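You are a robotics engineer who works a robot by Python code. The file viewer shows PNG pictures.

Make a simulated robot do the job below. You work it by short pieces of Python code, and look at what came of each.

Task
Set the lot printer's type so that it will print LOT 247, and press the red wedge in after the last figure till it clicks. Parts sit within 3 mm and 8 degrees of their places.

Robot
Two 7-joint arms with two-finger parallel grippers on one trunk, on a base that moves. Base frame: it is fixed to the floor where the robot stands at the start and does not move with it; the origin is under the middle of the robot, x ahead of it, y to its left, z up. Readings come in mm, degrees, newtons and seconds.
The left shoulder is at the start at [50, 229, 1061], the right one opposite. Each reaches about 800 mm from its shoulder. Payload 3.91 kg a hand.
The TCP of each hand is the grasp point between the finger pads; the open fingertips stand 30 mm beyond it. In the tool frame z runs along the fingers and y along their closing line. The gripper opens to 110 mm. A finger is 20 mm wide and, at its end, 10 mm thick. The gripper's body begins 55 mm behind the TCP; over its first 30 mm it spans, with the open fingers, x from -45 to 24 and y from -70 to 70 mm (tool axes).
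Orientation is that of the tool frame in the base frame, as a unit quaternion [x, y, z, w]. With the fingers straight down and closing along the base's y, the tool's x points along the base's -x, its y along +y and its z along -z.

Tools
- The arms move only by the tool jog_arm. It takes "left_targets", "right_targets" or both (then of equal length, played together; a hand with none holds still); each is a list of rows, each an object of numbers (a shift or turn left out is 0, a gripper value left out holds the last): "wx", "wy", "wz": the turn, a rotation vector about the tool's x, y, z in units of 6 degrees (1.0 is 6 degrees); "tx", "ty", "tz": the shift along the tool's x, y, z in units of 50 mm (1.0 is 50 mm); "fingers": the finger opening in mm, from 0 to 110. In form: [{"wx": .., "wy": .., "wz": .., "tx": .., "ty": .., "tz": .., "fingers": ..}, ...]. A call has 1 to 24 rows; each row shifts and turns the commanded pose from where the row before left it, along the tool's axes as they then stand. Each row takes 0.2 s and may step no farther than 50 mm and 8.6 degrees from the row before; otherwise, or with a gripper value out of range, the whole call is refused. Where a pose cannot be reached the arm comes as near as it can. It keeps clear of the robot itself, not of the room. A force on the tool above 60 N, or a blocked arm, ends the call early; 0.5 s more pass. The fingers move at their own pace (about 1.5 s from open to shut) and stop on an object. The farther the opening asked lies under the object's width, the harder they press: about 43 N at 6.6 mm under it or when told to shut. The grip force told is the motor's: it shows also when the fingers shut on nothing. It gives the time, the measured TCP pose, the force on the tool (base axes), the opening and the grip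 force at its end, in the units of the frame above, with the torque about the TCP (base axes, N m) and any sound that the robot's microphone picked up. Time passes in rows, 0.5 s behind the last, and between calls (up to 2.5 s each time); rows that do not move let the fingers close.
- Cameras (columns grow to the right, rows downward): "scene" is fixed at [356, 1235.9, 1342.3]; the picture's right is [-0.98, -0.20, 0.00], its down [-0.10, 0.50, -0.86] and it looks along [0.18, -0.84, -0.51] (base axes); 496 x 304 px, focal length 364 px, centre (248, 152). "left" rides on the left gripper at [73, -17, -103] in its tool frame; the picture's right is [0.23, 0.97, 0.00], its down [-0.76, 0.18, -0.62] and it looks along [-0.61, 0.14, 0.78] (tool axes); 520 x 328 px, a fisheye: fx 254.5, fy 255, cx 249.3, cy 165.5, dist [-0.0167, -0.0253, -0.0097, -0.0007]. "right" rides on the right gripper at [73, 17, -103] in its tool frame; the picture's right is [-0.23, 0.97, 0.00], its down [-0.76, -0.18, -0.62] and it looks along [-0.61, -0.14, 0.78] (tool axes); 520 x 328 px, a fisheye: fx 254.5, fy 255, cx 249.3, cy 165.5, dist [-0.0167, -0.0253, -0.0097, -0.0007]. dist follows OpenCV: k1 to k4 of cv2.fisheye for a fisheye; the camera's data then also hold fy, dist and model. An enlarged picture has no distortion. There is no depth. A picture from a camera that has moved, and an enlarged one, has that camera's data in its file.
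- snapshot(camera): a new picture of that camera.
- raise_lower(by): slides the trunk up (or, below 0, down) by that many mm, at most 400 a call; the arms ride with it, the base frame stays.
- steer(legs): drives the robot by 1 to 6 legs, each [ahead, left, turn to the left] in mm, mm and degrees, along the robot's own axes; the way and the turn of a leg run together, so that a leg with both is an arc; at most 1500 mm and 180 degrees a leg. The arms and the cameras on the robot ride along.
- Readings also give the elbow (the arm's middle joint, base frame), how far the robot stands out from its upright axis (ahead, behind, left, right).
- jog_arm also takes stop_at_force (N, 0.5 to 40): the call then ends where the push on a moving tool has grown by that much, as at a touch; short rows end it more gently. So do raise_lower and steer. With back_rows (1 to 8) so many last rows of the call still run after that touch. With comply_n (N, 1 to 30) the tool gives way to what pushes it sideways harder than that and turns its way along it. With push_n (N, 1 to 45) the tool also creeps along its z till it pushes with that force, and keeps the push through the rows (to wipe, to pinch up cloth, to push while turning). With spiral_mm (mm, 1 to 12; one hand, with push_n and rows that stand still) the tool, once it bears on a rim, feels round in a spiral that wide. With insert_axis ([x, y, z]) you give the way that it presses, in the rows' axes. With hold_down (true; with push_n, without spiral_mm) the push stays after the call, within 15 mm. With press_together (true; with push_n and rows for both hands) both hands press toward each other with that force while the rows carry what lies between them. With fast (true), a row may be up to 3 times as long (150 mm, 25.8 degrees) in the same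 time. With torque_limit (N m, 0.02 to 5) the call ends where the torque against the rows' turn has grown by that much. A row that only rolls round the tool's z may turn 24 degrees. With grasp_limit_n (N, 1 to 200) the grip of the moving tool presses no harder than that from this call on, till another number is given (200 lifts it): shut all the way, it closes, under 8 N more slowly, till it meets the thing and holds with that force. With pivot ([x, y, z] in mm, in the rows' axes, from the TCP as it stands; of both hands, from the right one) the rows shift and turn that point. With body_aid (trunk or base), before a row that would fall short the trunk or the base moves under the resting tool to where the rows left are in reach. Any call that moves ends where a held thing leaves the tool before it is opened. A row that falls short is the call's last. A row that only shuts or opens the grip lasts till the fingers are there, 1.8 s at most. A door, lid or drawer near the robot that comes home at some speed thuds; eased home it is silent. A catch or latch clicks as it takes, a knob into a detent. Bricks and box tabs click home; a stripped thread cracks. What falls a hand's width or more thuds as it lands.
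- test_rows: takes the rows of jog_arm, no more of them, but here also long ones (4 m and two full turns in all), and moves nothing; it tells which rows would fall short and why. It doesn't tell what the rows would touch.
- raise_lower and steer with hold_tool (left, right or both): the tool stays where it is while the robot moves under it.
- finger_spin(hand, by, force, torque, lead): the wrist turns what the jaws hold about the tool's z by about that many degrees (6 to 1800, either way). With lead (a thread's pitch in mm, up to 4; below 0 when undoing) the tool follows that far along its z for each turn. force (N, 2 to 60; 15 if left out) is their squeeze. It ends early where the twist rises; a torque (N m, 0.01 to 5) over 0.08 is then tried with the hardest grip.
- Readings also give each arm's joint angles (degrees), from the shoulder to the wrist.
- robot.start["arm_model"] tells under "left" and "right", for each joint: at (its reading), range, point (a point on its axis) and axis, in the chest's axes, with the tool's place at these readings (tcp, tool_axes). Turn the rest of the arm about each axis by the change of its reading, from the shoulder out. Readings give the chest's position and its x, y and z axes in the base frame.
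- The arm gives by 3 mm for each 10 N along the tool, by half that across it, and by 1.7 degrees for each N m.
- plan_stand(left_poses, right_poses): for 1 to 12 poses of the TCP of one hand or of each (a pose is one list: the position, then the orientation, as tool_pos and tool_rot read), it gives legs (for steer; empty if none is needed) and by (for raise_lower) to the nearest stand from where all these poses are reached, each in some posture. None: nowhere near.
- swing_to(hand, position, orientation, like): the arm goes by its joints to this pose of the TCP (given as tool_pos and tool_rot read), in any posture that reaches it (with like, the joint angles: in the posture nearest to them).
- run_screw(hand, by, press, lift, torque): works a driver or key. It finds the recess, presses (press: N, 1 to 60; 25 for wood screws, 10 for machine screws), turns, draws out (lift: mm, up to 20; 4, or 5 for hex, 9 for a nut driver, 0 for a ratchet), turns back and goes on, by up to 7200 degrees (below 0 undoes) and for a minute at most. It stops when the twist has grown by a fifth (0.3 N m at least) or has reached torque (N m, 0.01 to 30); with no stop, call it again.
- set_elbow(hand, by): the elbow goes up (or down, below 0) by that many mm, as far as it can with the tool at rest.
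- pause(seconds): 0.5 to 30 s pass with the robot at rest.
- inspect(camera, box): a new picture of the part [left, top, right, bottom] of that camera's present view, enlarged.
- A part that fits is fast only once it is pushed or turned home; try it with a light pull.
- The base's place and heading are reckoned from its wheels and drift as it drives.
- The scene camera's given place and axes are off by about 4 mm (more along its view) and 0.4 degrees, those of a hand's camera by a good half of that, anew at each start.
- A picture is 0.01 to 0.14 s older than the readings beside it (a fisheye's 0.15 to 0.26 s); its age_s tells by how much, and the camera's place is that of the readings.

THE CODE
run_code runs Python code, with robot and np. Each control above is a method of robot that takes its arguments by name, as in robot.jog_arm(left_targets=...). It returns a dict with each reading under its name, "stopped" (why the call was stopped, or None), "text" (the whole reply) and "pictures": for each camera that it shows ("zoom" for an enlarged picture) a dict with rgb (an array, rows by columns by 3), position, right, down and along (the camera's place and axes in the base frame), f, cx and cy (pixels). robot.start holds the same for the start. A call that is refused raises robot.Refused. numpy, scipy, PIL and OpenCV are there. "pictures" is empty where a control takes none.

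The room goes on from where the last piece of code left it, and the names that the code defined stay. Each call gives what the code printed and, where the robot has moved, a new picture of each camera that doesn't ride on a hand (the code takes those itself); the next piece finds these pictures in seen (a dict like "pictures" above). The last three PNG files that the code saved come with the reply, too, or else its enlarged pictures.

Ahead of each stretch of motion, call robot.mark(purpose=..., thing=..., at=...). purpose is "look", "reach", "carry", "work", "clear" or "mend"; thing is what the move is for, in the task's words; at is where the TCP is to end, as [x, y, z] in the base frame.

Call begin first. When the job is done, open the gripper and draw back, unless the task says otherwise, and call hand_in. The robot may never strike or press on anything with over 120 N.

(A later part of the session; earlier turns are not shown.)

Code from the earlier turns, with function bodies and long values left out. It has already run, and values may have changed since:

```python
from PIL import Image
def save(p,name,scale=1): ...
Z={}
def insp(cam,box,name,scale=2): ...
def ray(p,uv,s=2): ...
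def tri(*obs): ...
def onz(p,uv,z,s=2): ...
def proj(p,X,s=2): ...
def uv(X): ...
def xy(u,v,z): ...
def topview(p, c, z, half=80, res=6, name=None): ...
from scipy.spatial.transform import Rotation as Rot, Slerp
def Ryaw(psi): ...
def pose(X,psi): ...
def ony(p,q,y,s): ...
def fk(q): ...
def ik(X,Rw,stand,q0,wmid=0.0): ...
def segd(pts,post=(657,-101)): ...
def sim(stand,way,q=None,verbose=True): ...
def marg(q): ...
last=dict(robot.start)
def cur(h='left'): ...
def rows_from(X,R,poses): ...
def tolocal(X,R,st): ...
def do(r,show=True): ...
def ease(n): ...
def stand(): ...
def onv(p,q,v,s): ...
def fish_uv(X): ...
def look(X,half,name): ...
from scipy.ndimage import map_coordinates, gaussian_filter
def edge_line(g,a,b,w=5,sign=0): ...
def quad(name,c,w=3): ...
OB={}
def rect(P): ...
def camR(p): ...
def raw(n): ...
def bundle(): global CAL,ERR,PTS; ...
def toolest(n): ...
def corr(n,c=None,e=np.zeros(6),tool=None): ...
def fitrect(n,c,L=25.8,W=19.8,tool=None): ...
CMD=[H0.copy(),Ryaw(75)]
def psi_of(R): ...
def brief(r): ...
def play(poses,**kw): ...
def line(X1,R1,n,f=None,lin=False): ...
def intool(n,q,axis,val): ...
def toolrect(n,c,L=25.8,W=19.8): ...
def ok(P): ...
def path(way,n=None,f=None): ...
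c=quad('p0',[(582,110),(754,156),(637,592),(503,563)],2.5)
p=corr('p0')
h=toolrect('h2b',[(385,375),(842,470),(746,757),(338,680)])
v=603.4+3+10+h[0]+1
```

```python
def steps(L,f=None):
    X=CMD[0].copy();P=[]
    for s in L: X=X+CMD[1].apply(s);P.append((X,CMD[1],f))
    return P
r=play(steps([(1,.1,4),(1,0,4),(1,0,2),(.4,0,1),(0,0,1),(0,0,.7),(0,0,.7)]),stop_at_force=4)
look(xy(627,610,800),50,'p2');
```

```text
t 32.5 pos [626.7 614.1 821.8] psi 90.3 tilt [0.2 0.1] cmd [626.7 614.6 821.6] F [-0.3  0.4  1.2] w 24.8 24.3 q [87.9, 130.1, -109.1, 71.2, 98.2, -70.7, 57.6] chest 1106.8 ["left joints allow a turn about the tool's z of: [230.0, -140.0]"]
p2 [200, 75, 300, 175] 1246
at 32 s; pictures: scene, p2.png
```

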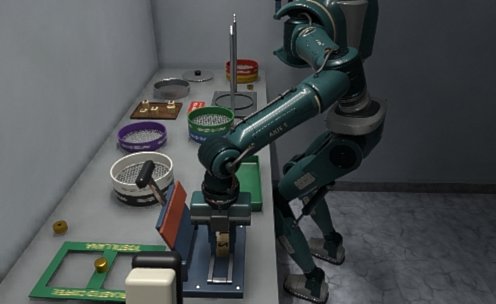

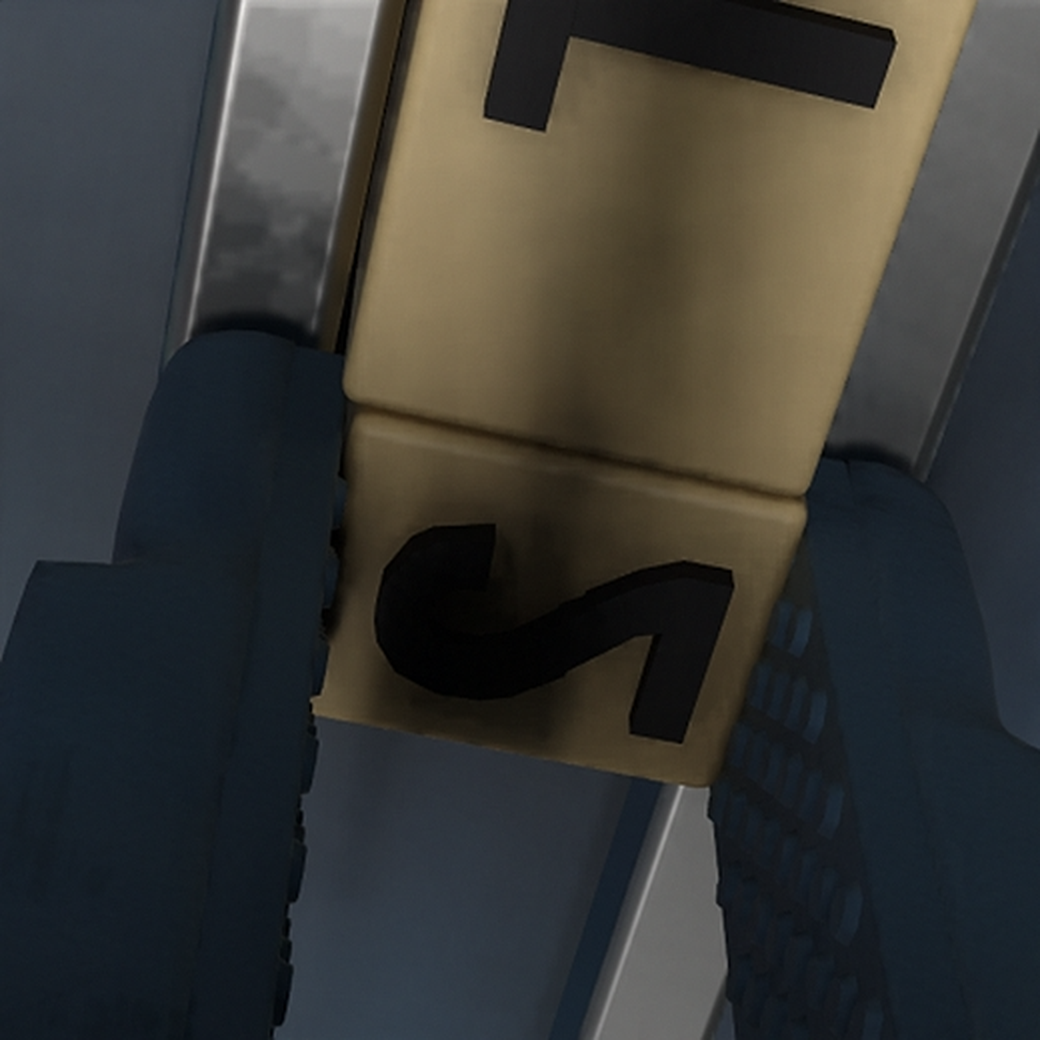

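```python
r=play(steps([(.4,0,.5),(.4,0,.5),(0,0,0),(0,0,0)]),stop_at_force=4)
look(xy(627,610,800),50,'p2');
```

```text
t 33.4 pos [626.7 614.  821.7] psi 90.3 tilt [0.1 0.2] cmd [626.7 613.8 820.6] F [0.3 2.9 2.9] w 24.8 23.8 q [87.8, 130.1, -109.1, 71.5, 98.0, -70.6, 57.8] chest 1106.7 ["left joints allow a turn about the tool's z of: [230.0, -140.0]"]
p2 [200, 75, 300, 175] 1246
at 33 s; pictures: scene, p2.png
```

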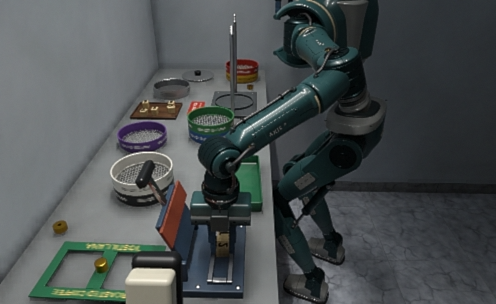

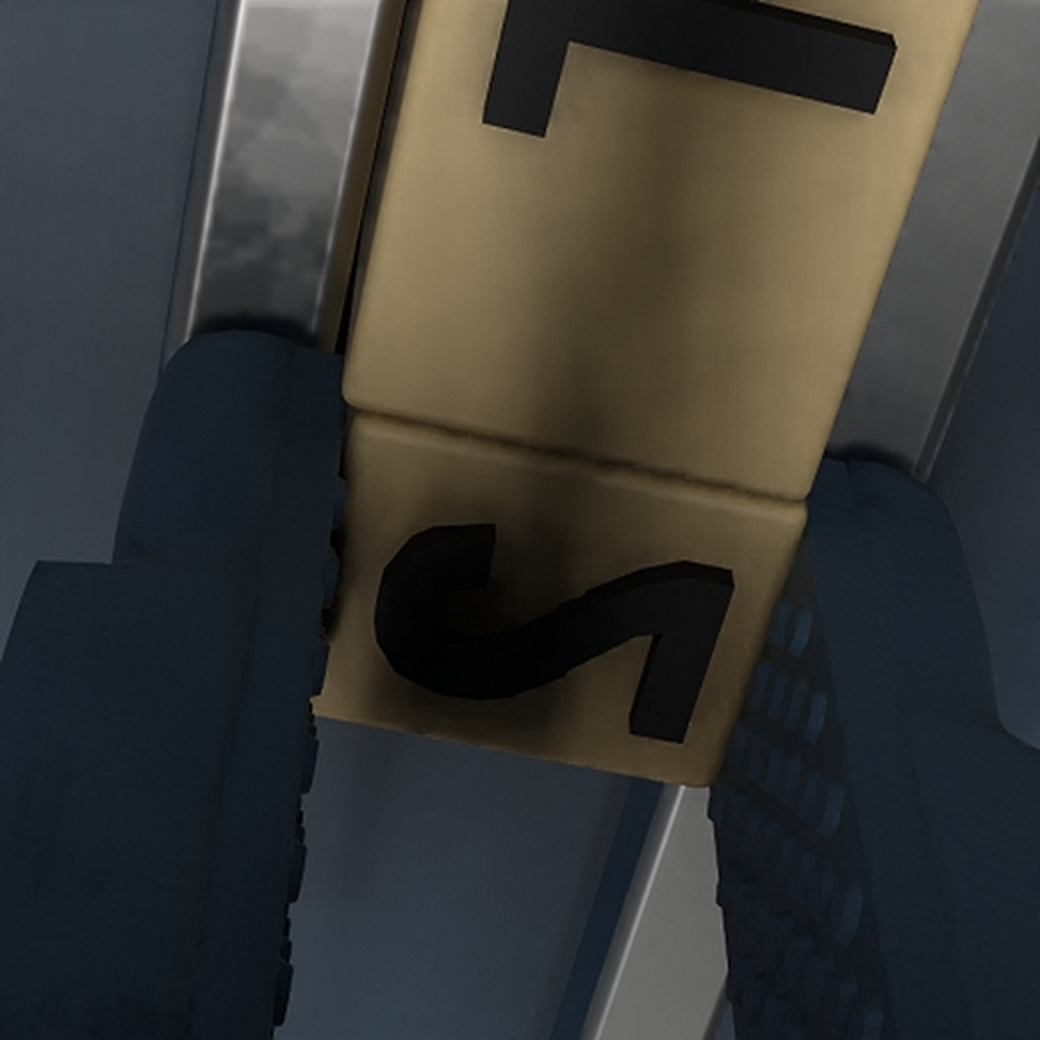

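```python
insp('scene',[160,100,300,240],'s_wrist',3)
st=stand();Rc=Rot.from_euler('z',st[1],degrees=True)
p,R,pts=fk(np.array(last['left_joint angles']));W=Rc.apply(pts)+st[0]
print([uv(w) for w in W[3:]],proj('s_wrist',W[3:],3),proj('s_wrist',cur()[0],3))
from PIL import ImageDraw
im=Image.open('s_wrist.png');d=ImageDraw.Draw(im)
for rad in (50,70):
    a=np.linspace(0,2*np.pi,60);C=W[5]+np.c_[rad*np.cos(a),rad*np.sin(a),0*a]+xy(24,-6,0)
    d.line([tuple(x) for x in proj('s_wrist',C,3)],fill='yellow')
im.save('s_wrist.png')
print('wall',uv(onz(corr('t2'),(0,525),757)),uv(onz(corr('t2'),(188,1038),757)))
```

```text
s_wrist (304, 496, 3) {'position': array([ 356. , 1236. , 1342.3]), 'right': array([-1. , -0.2,  0. ]), 'down': array([-0.1,  0.5, -0.9]), 'along': array([ 0.2, -0.8, -0.5]), 'f': 789.3, 'cx': 287.1, 'cy': 112.9, 'age_s': 0.111}
[array([ 397.9,  444.2, 1107.3]), array([ 464.5,  510. , 1078.6]), array([ 627.1,  613.4, 1011.5]), array([627.1, 613.8, 956.5])] [[1508.4 -174.1]
 [1312.    -3. ]
 [ 730.3  381.8]
 [ 735.9  551.6]] [749.3 910.6]
wall [1052.3 -124.7  757. ] [1051.9   27.3  757. ]
at 33 s; pictures: s_wrist.png
```

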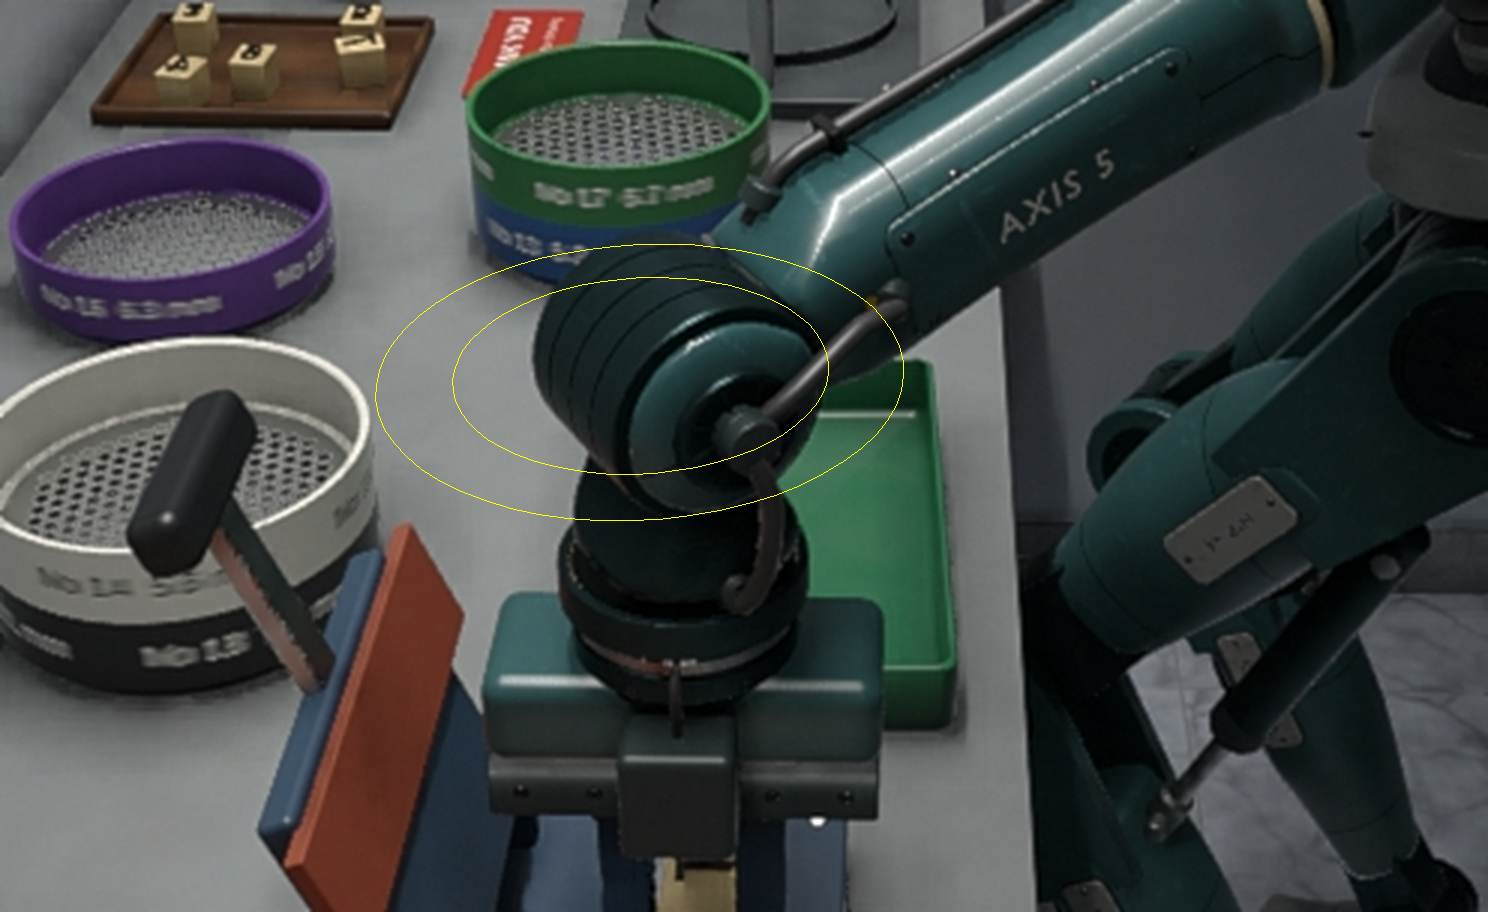

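```python
robot.mark(purpose='clear',thing='figure 2',at=list(map(float,xy(626.7,614,850))))
play([(CMD[0],CMD[1],36)]+steps([(-.3,0,-10),(0,0,-20)]))
look(xy(627,625,800),70,'p3')
P=path([(626.7,600,880,90),(632,510,895,84),(700,380,900,62),(810,220,900,32),(925,30,890,0),(970,-65,855,-10.6),(973,-69.8,826,-10.6)],f=36)
if ok(P):
    robot.mark(purpose='reach',thing='figure 4',at=list(map(float,xy(973,-69.8,807))))
    play(P)
    look(xy(965,-72,787),50,'t4')
    print({k:proj(corr('t4'),PTS[k]).round().tolist() for k in '46'})
```

```text
t 34.7 pos [626.3 614.3 852.4] psi 90.2 tilt [ 0.1 -0.2] cmd [626.7 614.1 850.6] F [-0.   0.5  1.1] w 36.1 0.0 q [84.6, 131.4, -103.6, 72.9, 99.0, -74.2, 57.8] chest 1106.7 ["left joints allow a turn about the tool's z of: [230.0, -140.0]"]
p3 [174, 51, 314, 191] 848
22 rows, max step 42.50039260908307 6.883879917063059
every row is in reach
t 39.5 pos [973.1 -69.4 826.4] psi -10.7 tilt [0.  0.1] cmd [973.  -69.8 826. ] F [-0.3 -0.7 -0.6] w 36.1 0.1 q [77.1, 29.3, -80.5, 47.7, 79.5, -84.8, 35.0] chest 1106.7 ["left joints allow a turn about the tool's z of: [200.0, -140.0]"]
t4 [195, 55, 295, 155] 1203
{'4': [[410.0, 508.0], [807.0, 598.0], [720.0, 857.0], [352.0, 778.0]], '6': [[40.0, -118.0], [524.0, -67.0], [494.0, 298.0], [52.0, 256.0]]}
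at 39 s; pictures: scene, p3.png, t4.png
```

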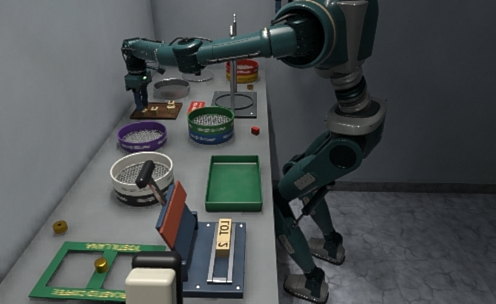

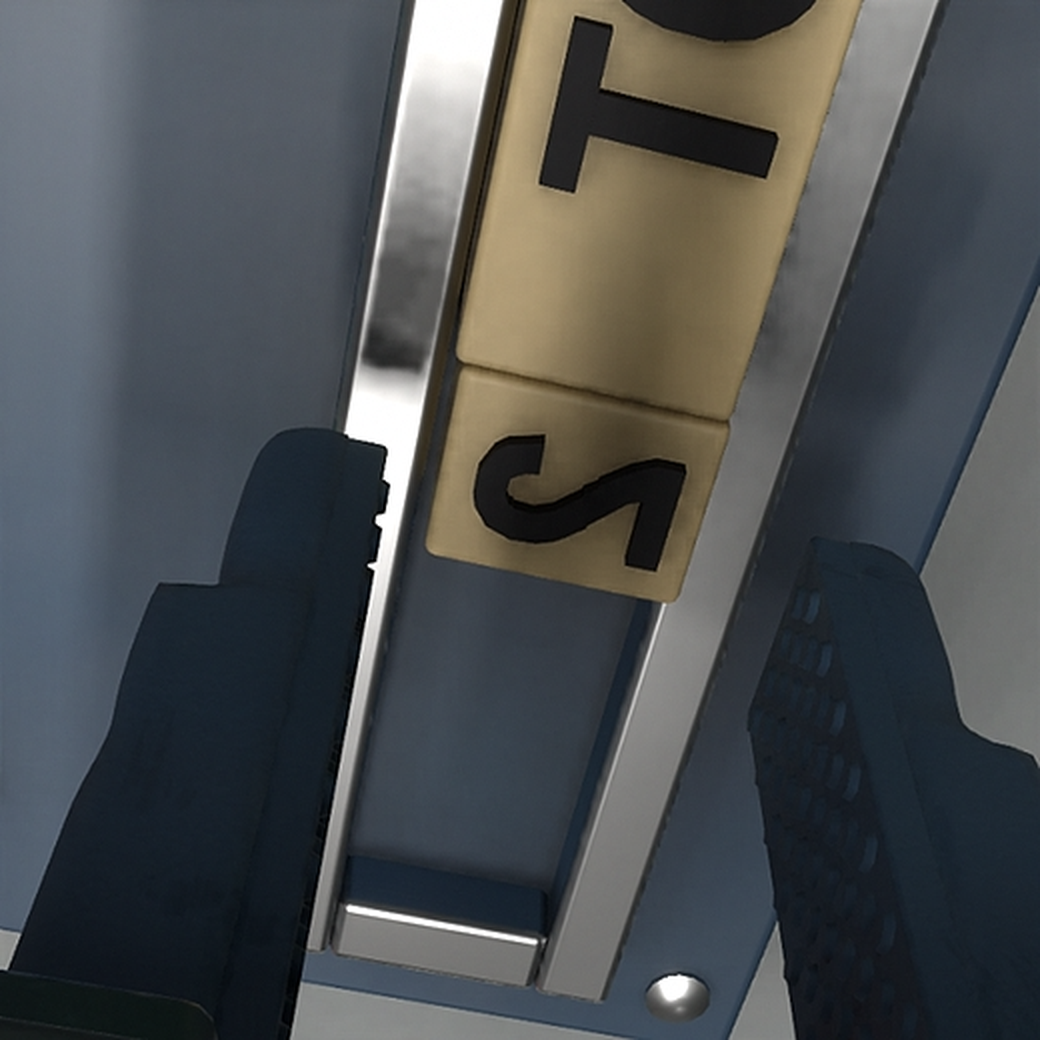

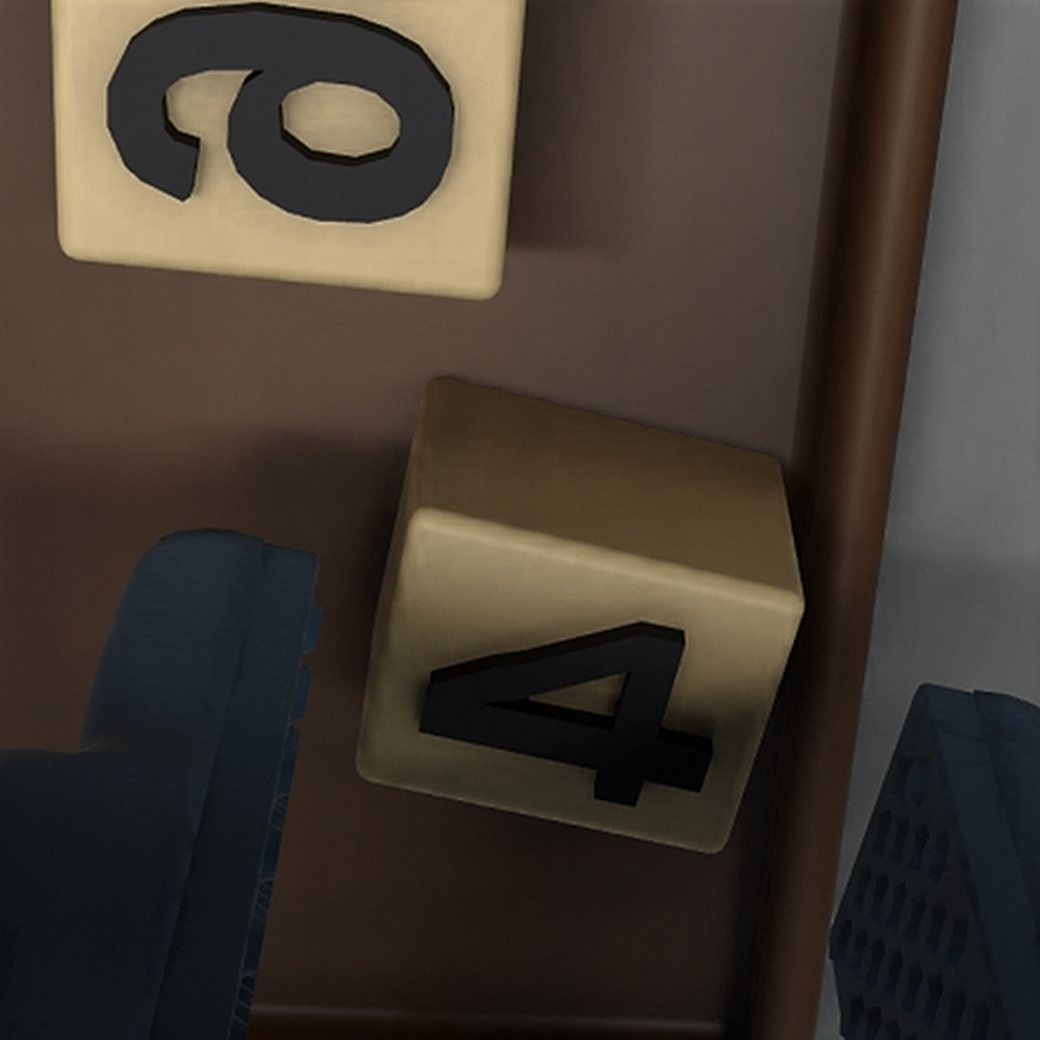

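```python
h=toolrect('t4',[(413,503),(807,590),(721,857),(355,778)]);print(h)
c=[(460,361),(732,421),(677,604),(424,551)];print(fitrect('p3',c),[uv(onz(corr('p3'),q,802)) for q in c])
print('stop',[uv(onz(corr('p3'),q,788)) for q in [(340,900),(545,936),(332,953),(533,987)]],[uv(onz(corr('p3'),q,778)) for q in [(349,856),(548,891)]])
T=CMD[0]+CMD[1].apply([h[0]-1.0,h[1]-.4,19])
r=play(line(T,CMD[1],3,lin=True),stop_at_force=5)
if not r['stopped']:
    play([(CMD[0],CMD[1],0)],grasp_limit_n=25)
look(CMD[0]+CMD[1].apply([0,0,28]),50,'h4');
```

```text
[ 0.1 -0.9 38.5 25.4 20.2 90.7 90.4]
[626.7 612.1 806.   25.8  19.8   0.    0.7] [array([639.5, 603.9, 802. ]), array([613.1, 603.8, 802. ]), array([612.8, 624.2, 802. ]), array([639.3, 624.2, 802. ])]
stop [array([640.5, 683.6, 788. ]), array([613.5, 683.5, 788. ]), array([640.2, 692.8, 788. ]), array([613.1, 692.7, 788. ])] [array([640.2, 684.2, 778. ]), array([613.1, 684.1, 778. ])]
t 40.7 pos [973.4 -70.6 806.9] psi -10.7 tilt [0.  0.1] cmd [973.6 -71.2 807. ] F [ 1.1  0.8 -0.8] w 36.1 0.0 q [75.3, 28.2, -80.4, 45.3, 78.9, -82.8, 33.9] chest 1106.7 ["left joints allow a turn about the tool's z of: [200.0, -140.0]"]
t 41.6 pos [972.1 -71.3 807.6] psi -10.7 tilt [0.  0.1] cmd [973.6 -71.2 807. ] F [-0.2 -0.2  0.3] w 25.1 24.9 q [75.4, 28.0, -80.4, 45.2, 78.9, -82.9, 33.9] chest 1106.7 ["left joints allow a turn about the tool's z of: [200.0, -140.0]"]
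h4 [199, 78, 299, 178] 1249
at 42 s; pictures: scene, h4.png
```

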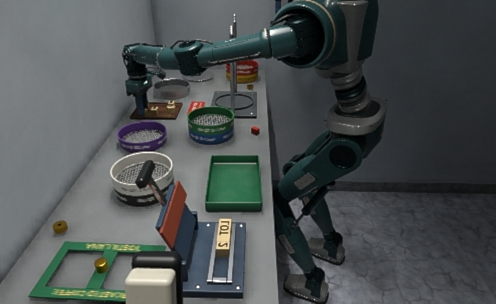

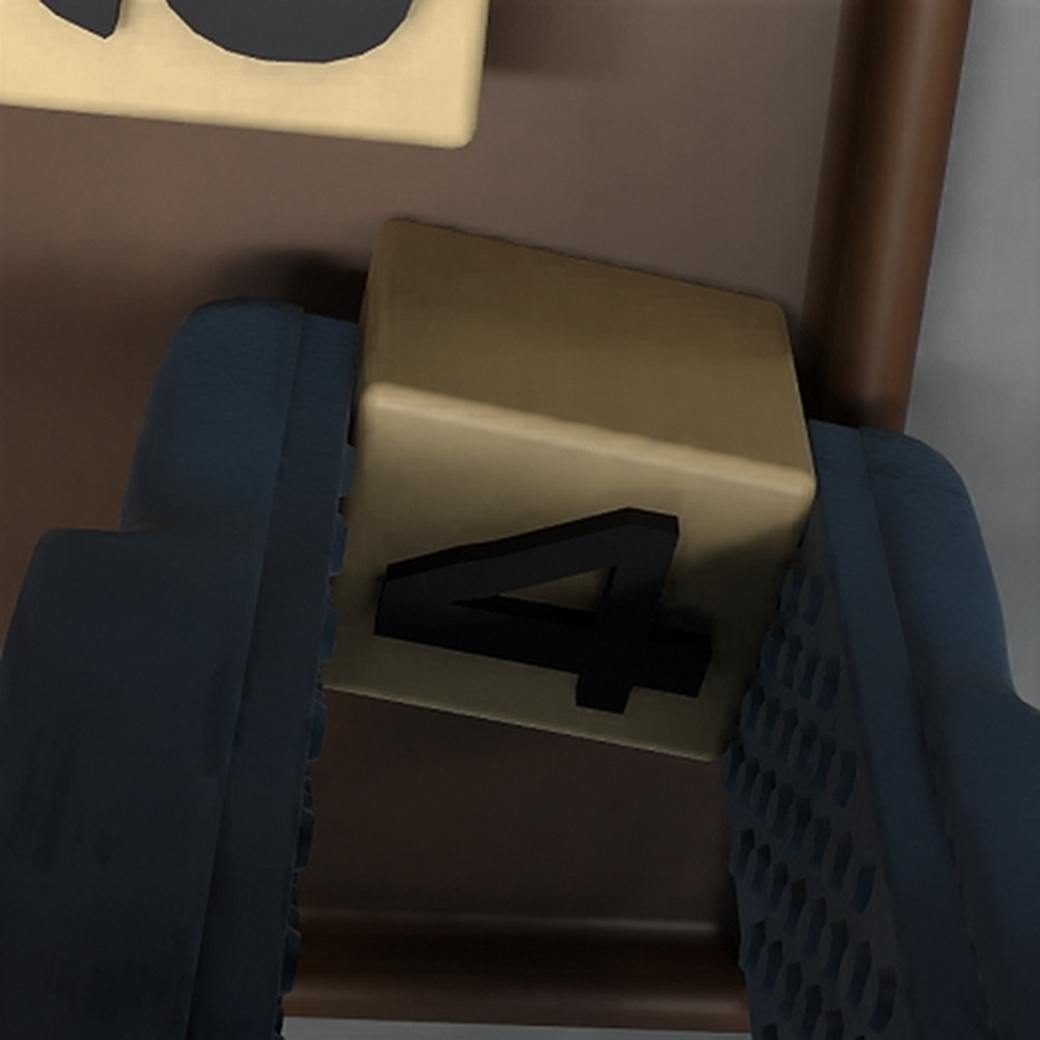

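```python
P=path([(970,-66,858,-10.6),(925,30,895,2),(810,220,905,34),(700,380,905,64),(632,510,895,85),(626.7,620,875,90.2),(626.7,638,855,90.2),(626.7,638,835,90.2)],24)
print(np.array([uv(p[0]) for p in P[-6:]]))
if ok(P):
    robot.mark(purpose='carry',thing='figure 4',at=list(map(float,xy(626.7,634,821.5))))
    play(P)
    look(xy(627,615,800),65,'p4')
```

```text
24 rows, max step 41.31693643348006 6.567162521060084
[[631.7 513.3 894.6]
 [628.9 554.3 890. ]
 [627.1 594.9 883. ]
 [626.7 632.1 866.3]
 [626.7 638.  843.3]
 [626.7 638.  835. ]]
every row is in reach
t 47.0 pos [626.2 637.9 836.2] psi 90.3 tilt [-0.1  0.2] cmd [626.7 638.  835. ] F [ 0.2 -0.4 -0.3] w 25.1 25.0 q [87.7, 127.8, -107.7, 64.2, 99.8, -73.0, 52.8] chest 1107.1 ["left joints allow a turn about the tool's z of: [220.0, -120.0]"]
p4 [192, 20, 322, 150] 848
at 47 s; pictures: scene, p4.png
```

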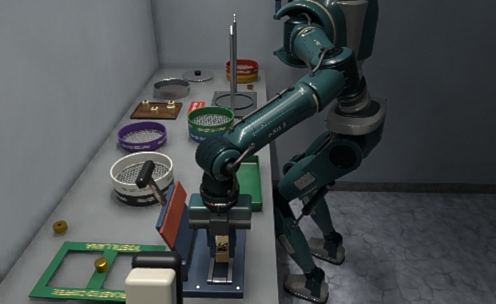

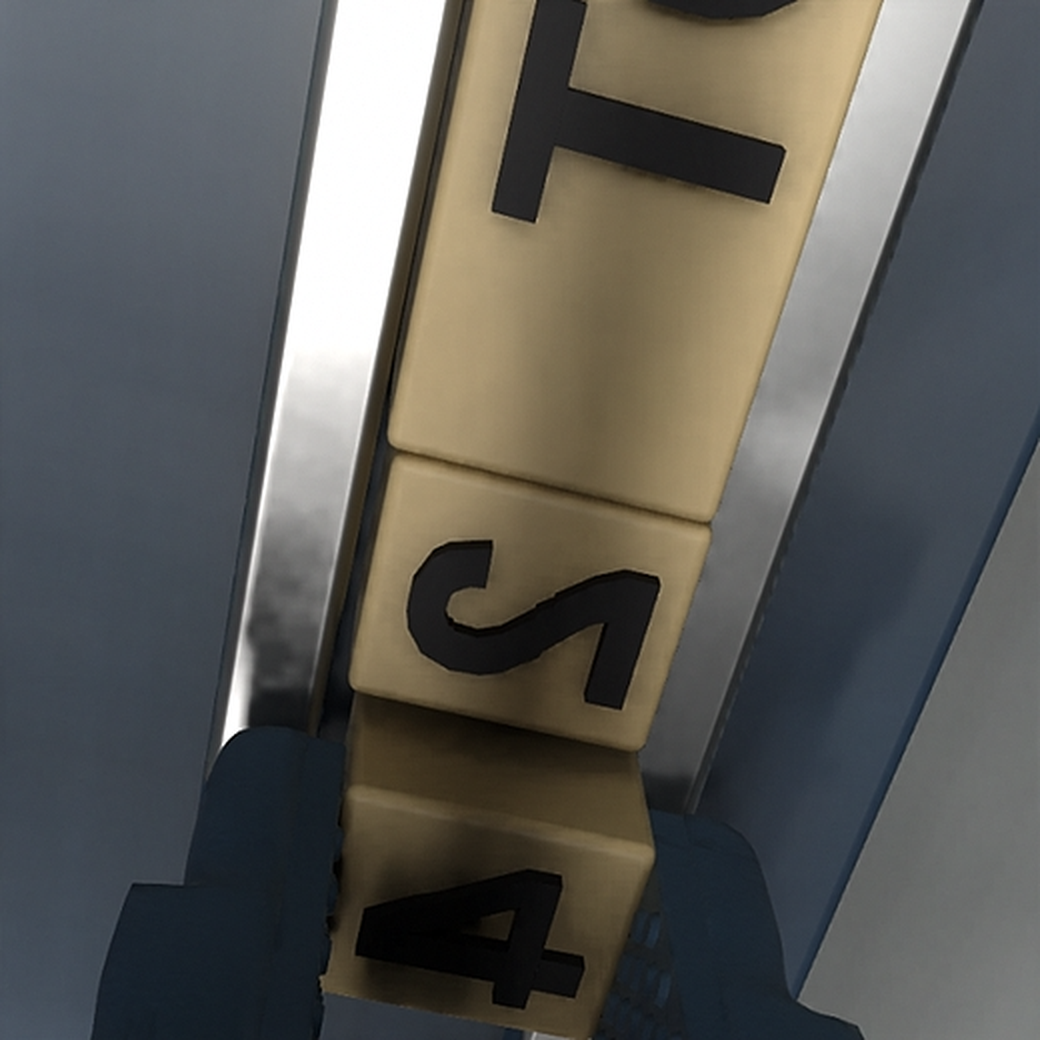

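```python
e=np.array([intool('p4',q,2,34) for q in [(349,687),(641,753),(387,446),(713,523)]]);print(e)
dx=e[:2,0].mean()-13.7+3.7+.25;dy=e[2:,1].mean()-.55;print(dx,dy)
r=play(steps([(dx*.25,dy,2),(dx*.3,0,5),(dx*.3,0,4),(dx*.15,0,1.5),(.3,0,1),(.2,0,.8),(0,0,0),(0,0,0)]),stop_at_force=6)
look(xy(627,628,800),50,'p5');
```

```text
[[ 12.9 -13.7  34. ]
 [ 12.7  12.1  34. ]
 [ 32.9 -14.5  34. ]
 [ 32.9  12.   34. ]]
3.054056485581296 -1.805115485290503
t 48.7 pos [629.2 635.  822.3] psi 90.2 tilt [-0.3  0.2] cmd [628.5 634.5 820.7] F [-2.5  0.2  4.1] w 25.1 24.7 q [89.1, 127.0, -110.1, 63.8, 99.7, -71.8, 53.1] chest 1107.2 ["left joints allow a turn about the tool's z of: [220.0, -120.0]"]
p5 [205, 71, 305, 171] 1240
at 49 s; pictures: scene, p5.png
```

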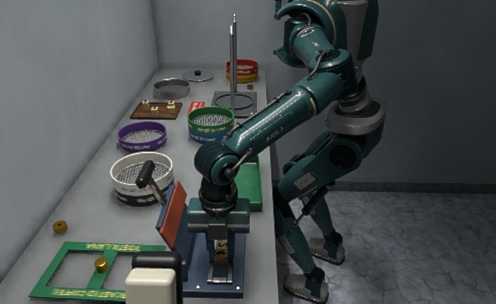

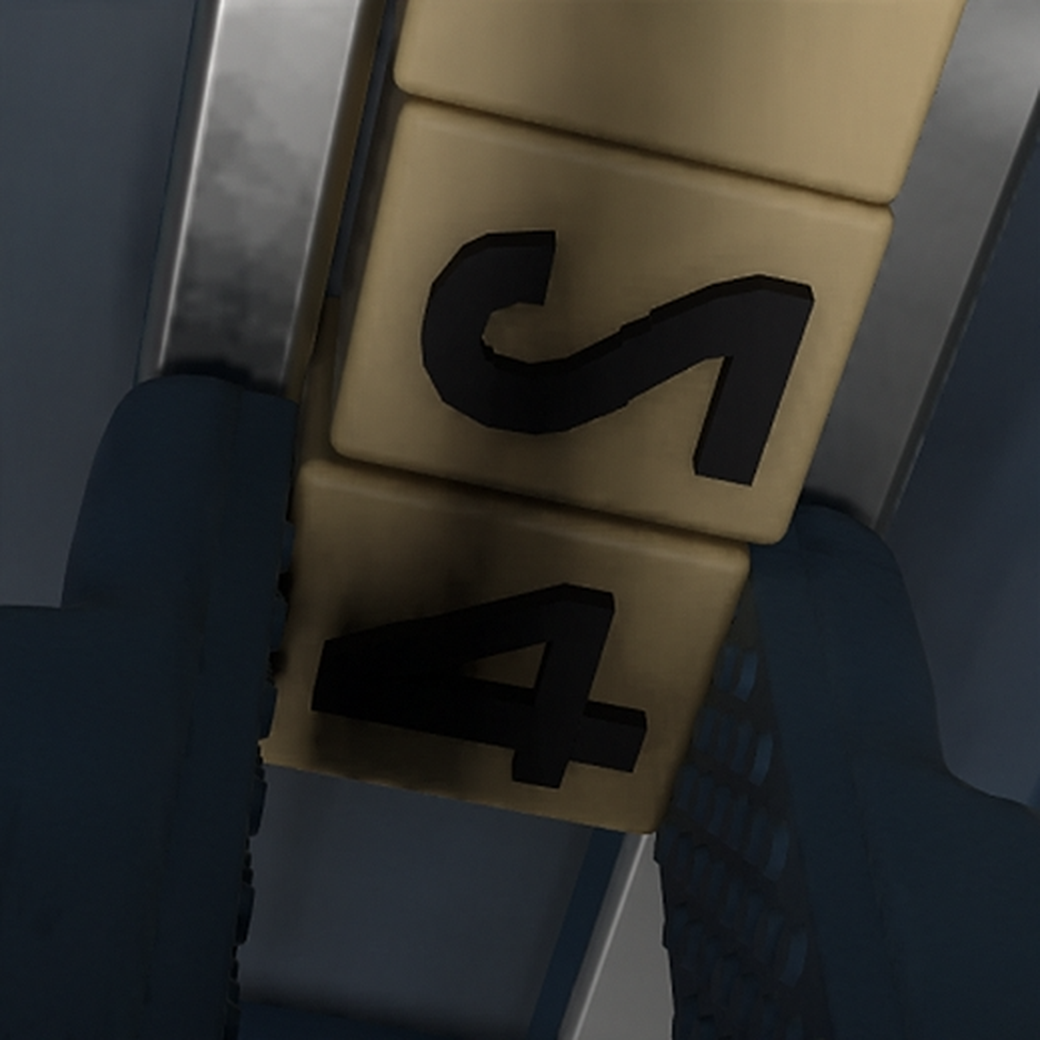

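```python
print('held in p4',toolrect('p4',[(348,782),(658,846),(594,1040),(318,990)]),'in p5',toolrect('p5',[(303,455),(753,546),(655,836),(256,760)]))
for n in ('h2','h2b','h4','p1','p2','p4','p5'): print(n,Z[n]['f'],Z[n]['cx'],Z[n]['cy'],Z[n].get('age_s'))
for n,q in [('h2',(35,561)),('h2b',(68,530)),('h4',(45,531)),('p1',(135,886)),('p4',(132,884))]: print(n,intool(n,q,2,0))
r=play(steps([(0,.9,-.5),(.5,.8,0),(.2,0,.3),(0,0,0),(0,0,0)]),stop_at_force=8)
look(xy(627,628,800),50,'p5b');
```

```text
held in p4 [ 0.2  0.6 22.2 25.5 20.1 89.7 88.1] in p5 [ 0.4  0.5 22.  25.2 20.4 89.8 88.6]
h2 1246.1 256.0 471.7 0.194
h2b 1249.4 271.9 456.3 0.172
h4 1249.4 261.6 456.0 0.199
p1 766.1 214.3 560.5 0.201
p2 1246.1 256.0 471.7 0.192
p4 848.4 227.9 571.4 0.199
p5 1239.6 229.3 492.1 0.176
h2 [ 10.7 -26.8   0. ]
h2b [ 10.6 -26.7   0. ]
h4 [ 10.5 -26.8  -0. ]
p1 [ 10.6 -26.8   0. ]
p4 [ 10.5 -26.7   0. ]
t 49.9 pos [628.5 634.2 822.4] psi 90.2 tilt [0.1 0.1] cmd [626.8 633.7 820.9] F [0.2 2.  4.4] w 25.1 24.3 q [89.1, 127.4, -110.0, 64.2, 99.8, -71.6, 53.1] chest 1107.1 ["left joints allow a turn about the tool's z of: [220.0, -120.0]"]
p5b [204, 72, 304, 172] 1241
at 50 s; pictures: scene, p5b.png
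```

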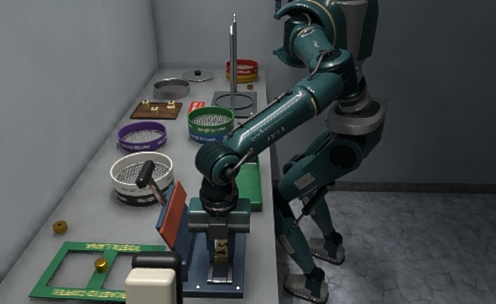

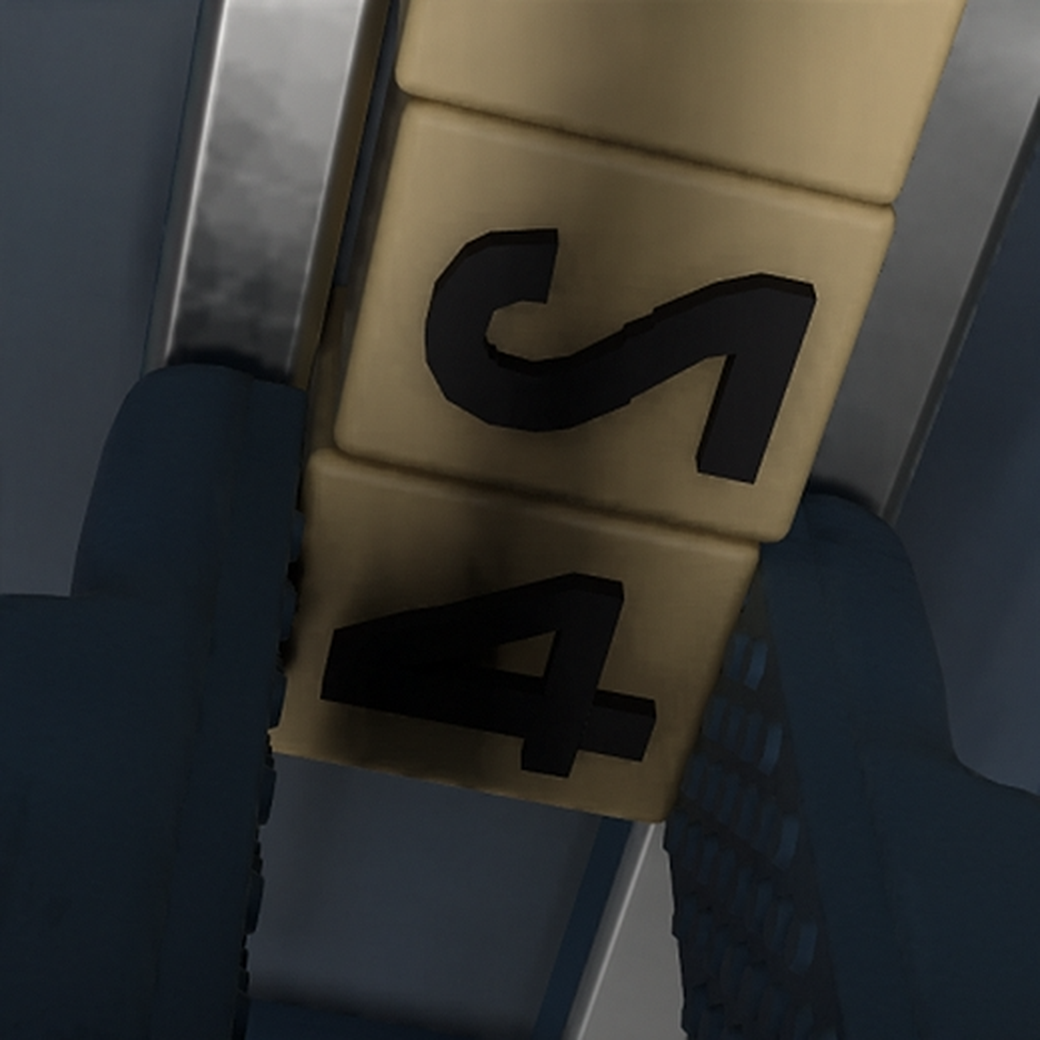

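```python
play(steps([(0,.8,-.7),(0,.8,0)]))
robot.mark(purpose='clear',thing='figure 4',at=list(map(float,CMD[0]+[0,0,30])))
play([(CMD[0],CMD[1],36)]+steps([(-.3,0,-10),(0,0,-20)]))
look(xy(627,640,800),70,'p6')
G7=uv(xy(878.6,-106.5,826)+Ryaw(-71).apply([-1.3,0,0]))
P=path([(626.7,615,882,86),(632,510,895,66),(695,370,900,34),(790,200,900,-7),(860,20,890,-47),(G7[0],G7[1]+5,855,-70),(*G7,-71)],24,f=36)
if ok(P):
    robot.mark(purpose='reach',thing='figure 7',at=list(map(float,xy(G7[0],G7[1],807))))
    play(P)
```

```text
t 50.4 pos [628.4 634.3 822.4] psi 90.2 tilt [0.1 0.1] cmd [625.2 633.7 821.6] F [1.5 0.7 2. ] w 25.1 25.0 q [89.0, 127.5, -109.9, 64.4, 99.8, -71.6, 53.1] chest 1107.1 ["left joints allow a turn about the tool's z of: [220.0, -120.0]"]
t 51.7 pos [622.6 634.4 851.3] psi 90.2 tilt [0.1 0.2] cmd [625.2 634.  851.6] F [-0.5  0.7 -0.1] w 36.0 0.0 q [85.4, 129.3, -104.4, 66.6, 100.1, -74.7, 53.5] chest 1107.1 ["left joints allow a turn about the tool's z of: [220.0, -120.0]"]
p6 [171, 44, 311, 184] 838
24 rows, max step 44.67199654950367 7.7809516658833715
every row is in reach
t 57.0 pos [ 878.2 -107.4  825.6] psi -70.7 tilt [-0.2 -0.1] cmd [ 879.  -107.7  826. ] F [-0.1 -0.2  0.4] w 36.0 0.1 q [76.5, 35.5, -84.9, 75.9, 80.2, -84.6, -2.7] chest 1106.9 ["left joints allow a turn about the tool's z of: [170.0, -180.0]"]
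at 57 s; pictures: scene, p6.png
```

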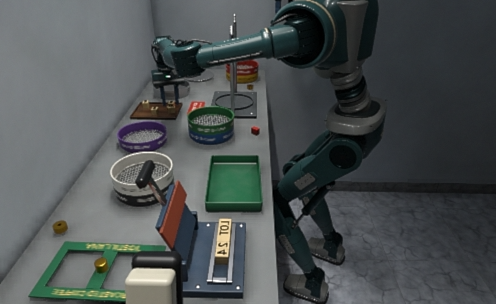

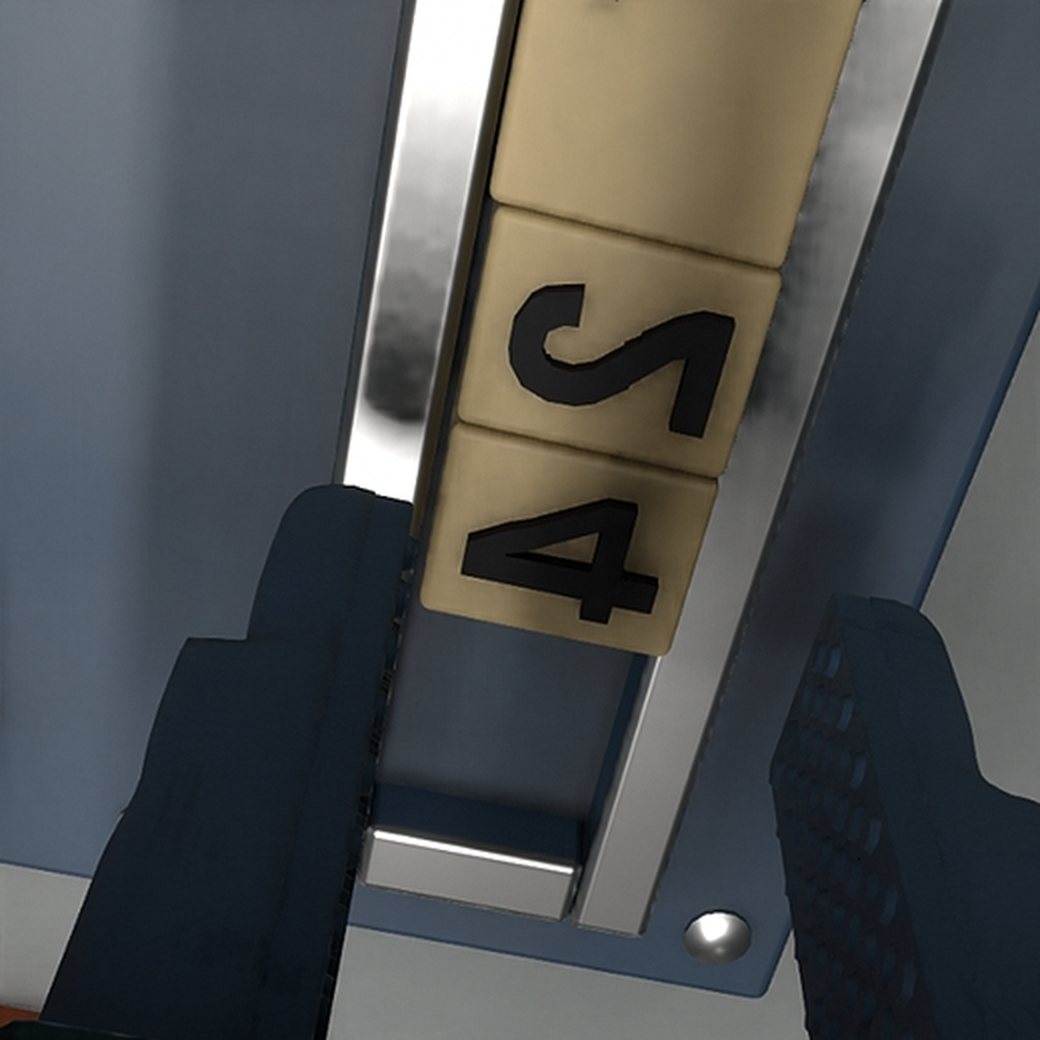

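```python
look(xy(878.6,-106.5,787),50,'t7')
print({k:proj(corr('t7'),PTS[k]).round().tolist() for k in '75'})
```

```text
t7 [200, 67, 300, 167] 1233
{'7': [[346.0, 654.0], [411.0, 376.0], [817.0, 474.0], [724.0, 737.0]], '5': [[148.0, 1099.0], [317.0, 863.0], [553.0, 987.0], [375.0, 1206.0]]}
at 57 s; pictures: t7.png
```

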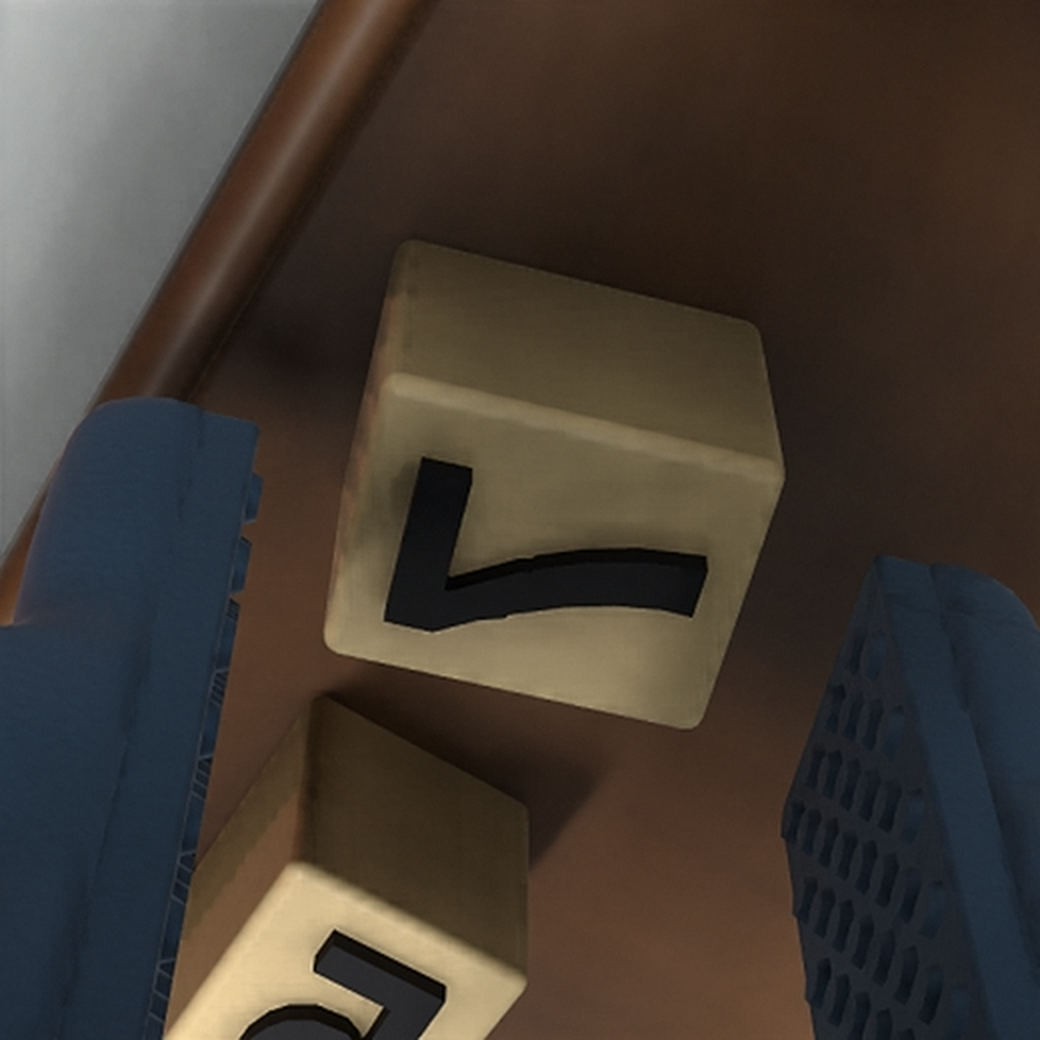

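```python
h=toolrect('t7',[(386,368),(787,461),(697,732),(321,648)]);print(h)
T=CMD[0]+CMD[1].apply([h[0]-1.2,h[1]-.4,19])
r=play(line(T,CMD[1],3,lin=True),stop_at_force=5)
if not r['stopped']:
    play([(CMD[0],CMD[1],0)],grasp_limit_n=25)
look(CMD[0]+CMD[1].apply([0,0,28]),50,'h7');
```

```text
[ 0.5  0.8 38.9 25.5 20.1 91.2 90.8]
t 58.1 pos [ 880.5 -106.4  805.6] psi -70.7 tilt [-0.2 -0.1] cmd [ 879.6 -108.3  807. ] F [ 0.2  0.4 -0.3] w 36.0 0.0 q [74.6, 34.8, -85.2, 74.1, 79.1, -82.6, -3.5] chest 1106.9 ["left joints allow a turn about the tool's z of: [170.0, -180.0]"]
t 59.1 pos [ 880.5 -106.4  805.4] psi -71.3 tilt [-0.2 -0.2] cmd [ 879.6 -108.3  807. ] F [ 0.1  0.1 -0.3] w 25.0 22.7 q [74.6, 34.9, -85.2, 74.2, 79.1, -82.6, -4.0] chest 1106.9 ["left joints allow a turn about the tool's z of: [170.0, -180.0]"]
h7 [196, 79, 296, 179] 1249
at 59 s; pictures: scene, h7.png
```

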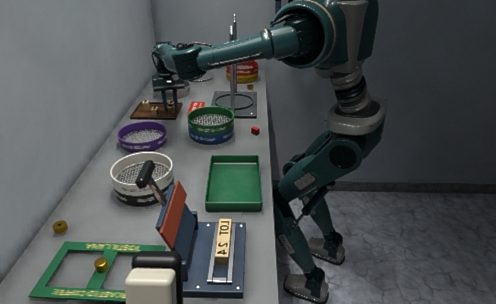

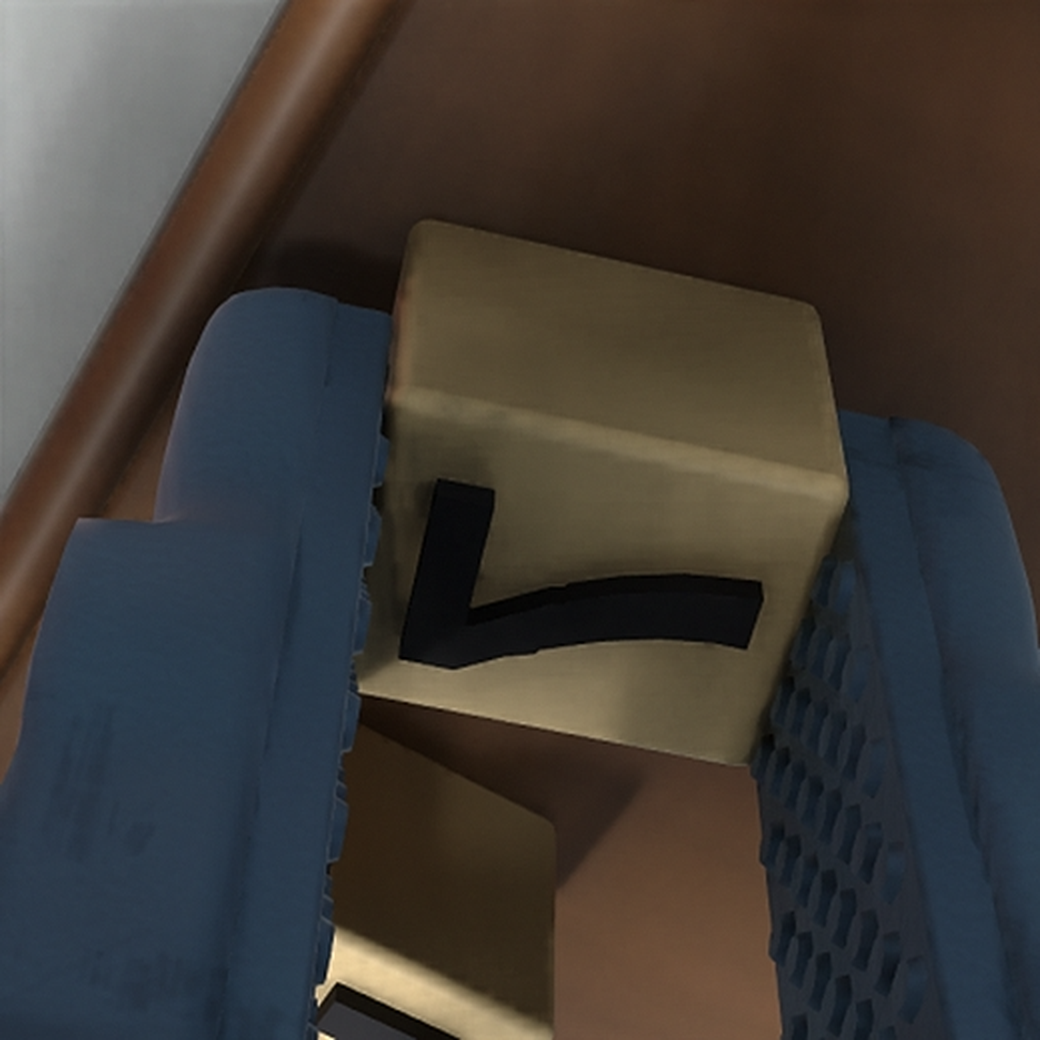

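```python
print(toolrect('h7',[(394,383),(853,480),(754,768),(346,690)]))
P=path([(878,-104,858,-70),(860,20,895,-48),(790,200,905,-8),(695,370,905,33),(634,510,895,66),(626.7,635,876,89),(626.7,657.7,856,90.2),(626.7,657.7,834,90.2)],24)
print(np.array([np.r_[uv(p[0]),psi_of(p[1])] for p in P[-8:]]))
if ok(P):
    robot.mark(purpose='carry',thing='figure 7',at=list(map(float,xy(626.7,653.7,820))))
    play(P)
```

```text
[ 0.2  0.4 20.6 25.4 20.2 90.2 88.8]
24 rows, max step 48.44967878222862 8.340621875897167
[[653.8 446.2 901.1  51.6]
 [639.7 482.  897.7  59.9]
 [632.9 520.7 894.   68.3]
 [629.7 559.2 890.3  76.6]
 [627.4 602.4 884.1  84.9]
 [626.7 648.  869.1  89.7]
 [626.7 657.7 843.7  90.2]
 [626.7 657.7 834.   90.2]]
every row is in reach
t 64.5 pos [624.2 657.2 835. ] psi 90.3 tilt [-0.1  0.1] cmd [626.7 657.7 834. ] F [-0.1 -0.3  0.8] w 25.0 22.7 q [89.7, 125.3, -108.4, 56.6, 100.6, -74.5, 47.9] chest 1106.7 ["left joints allow a turn about the tool's z of: [220.0, -130.0]"]
at 65 s; pictures: scene
```

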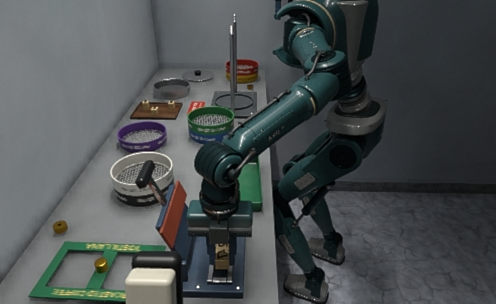

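```python
look(xy(627,640,800),65,'p7');
```

```text
p7 [186, 29, 316, 159] 879
at 65 s; pictures: p7.png
```

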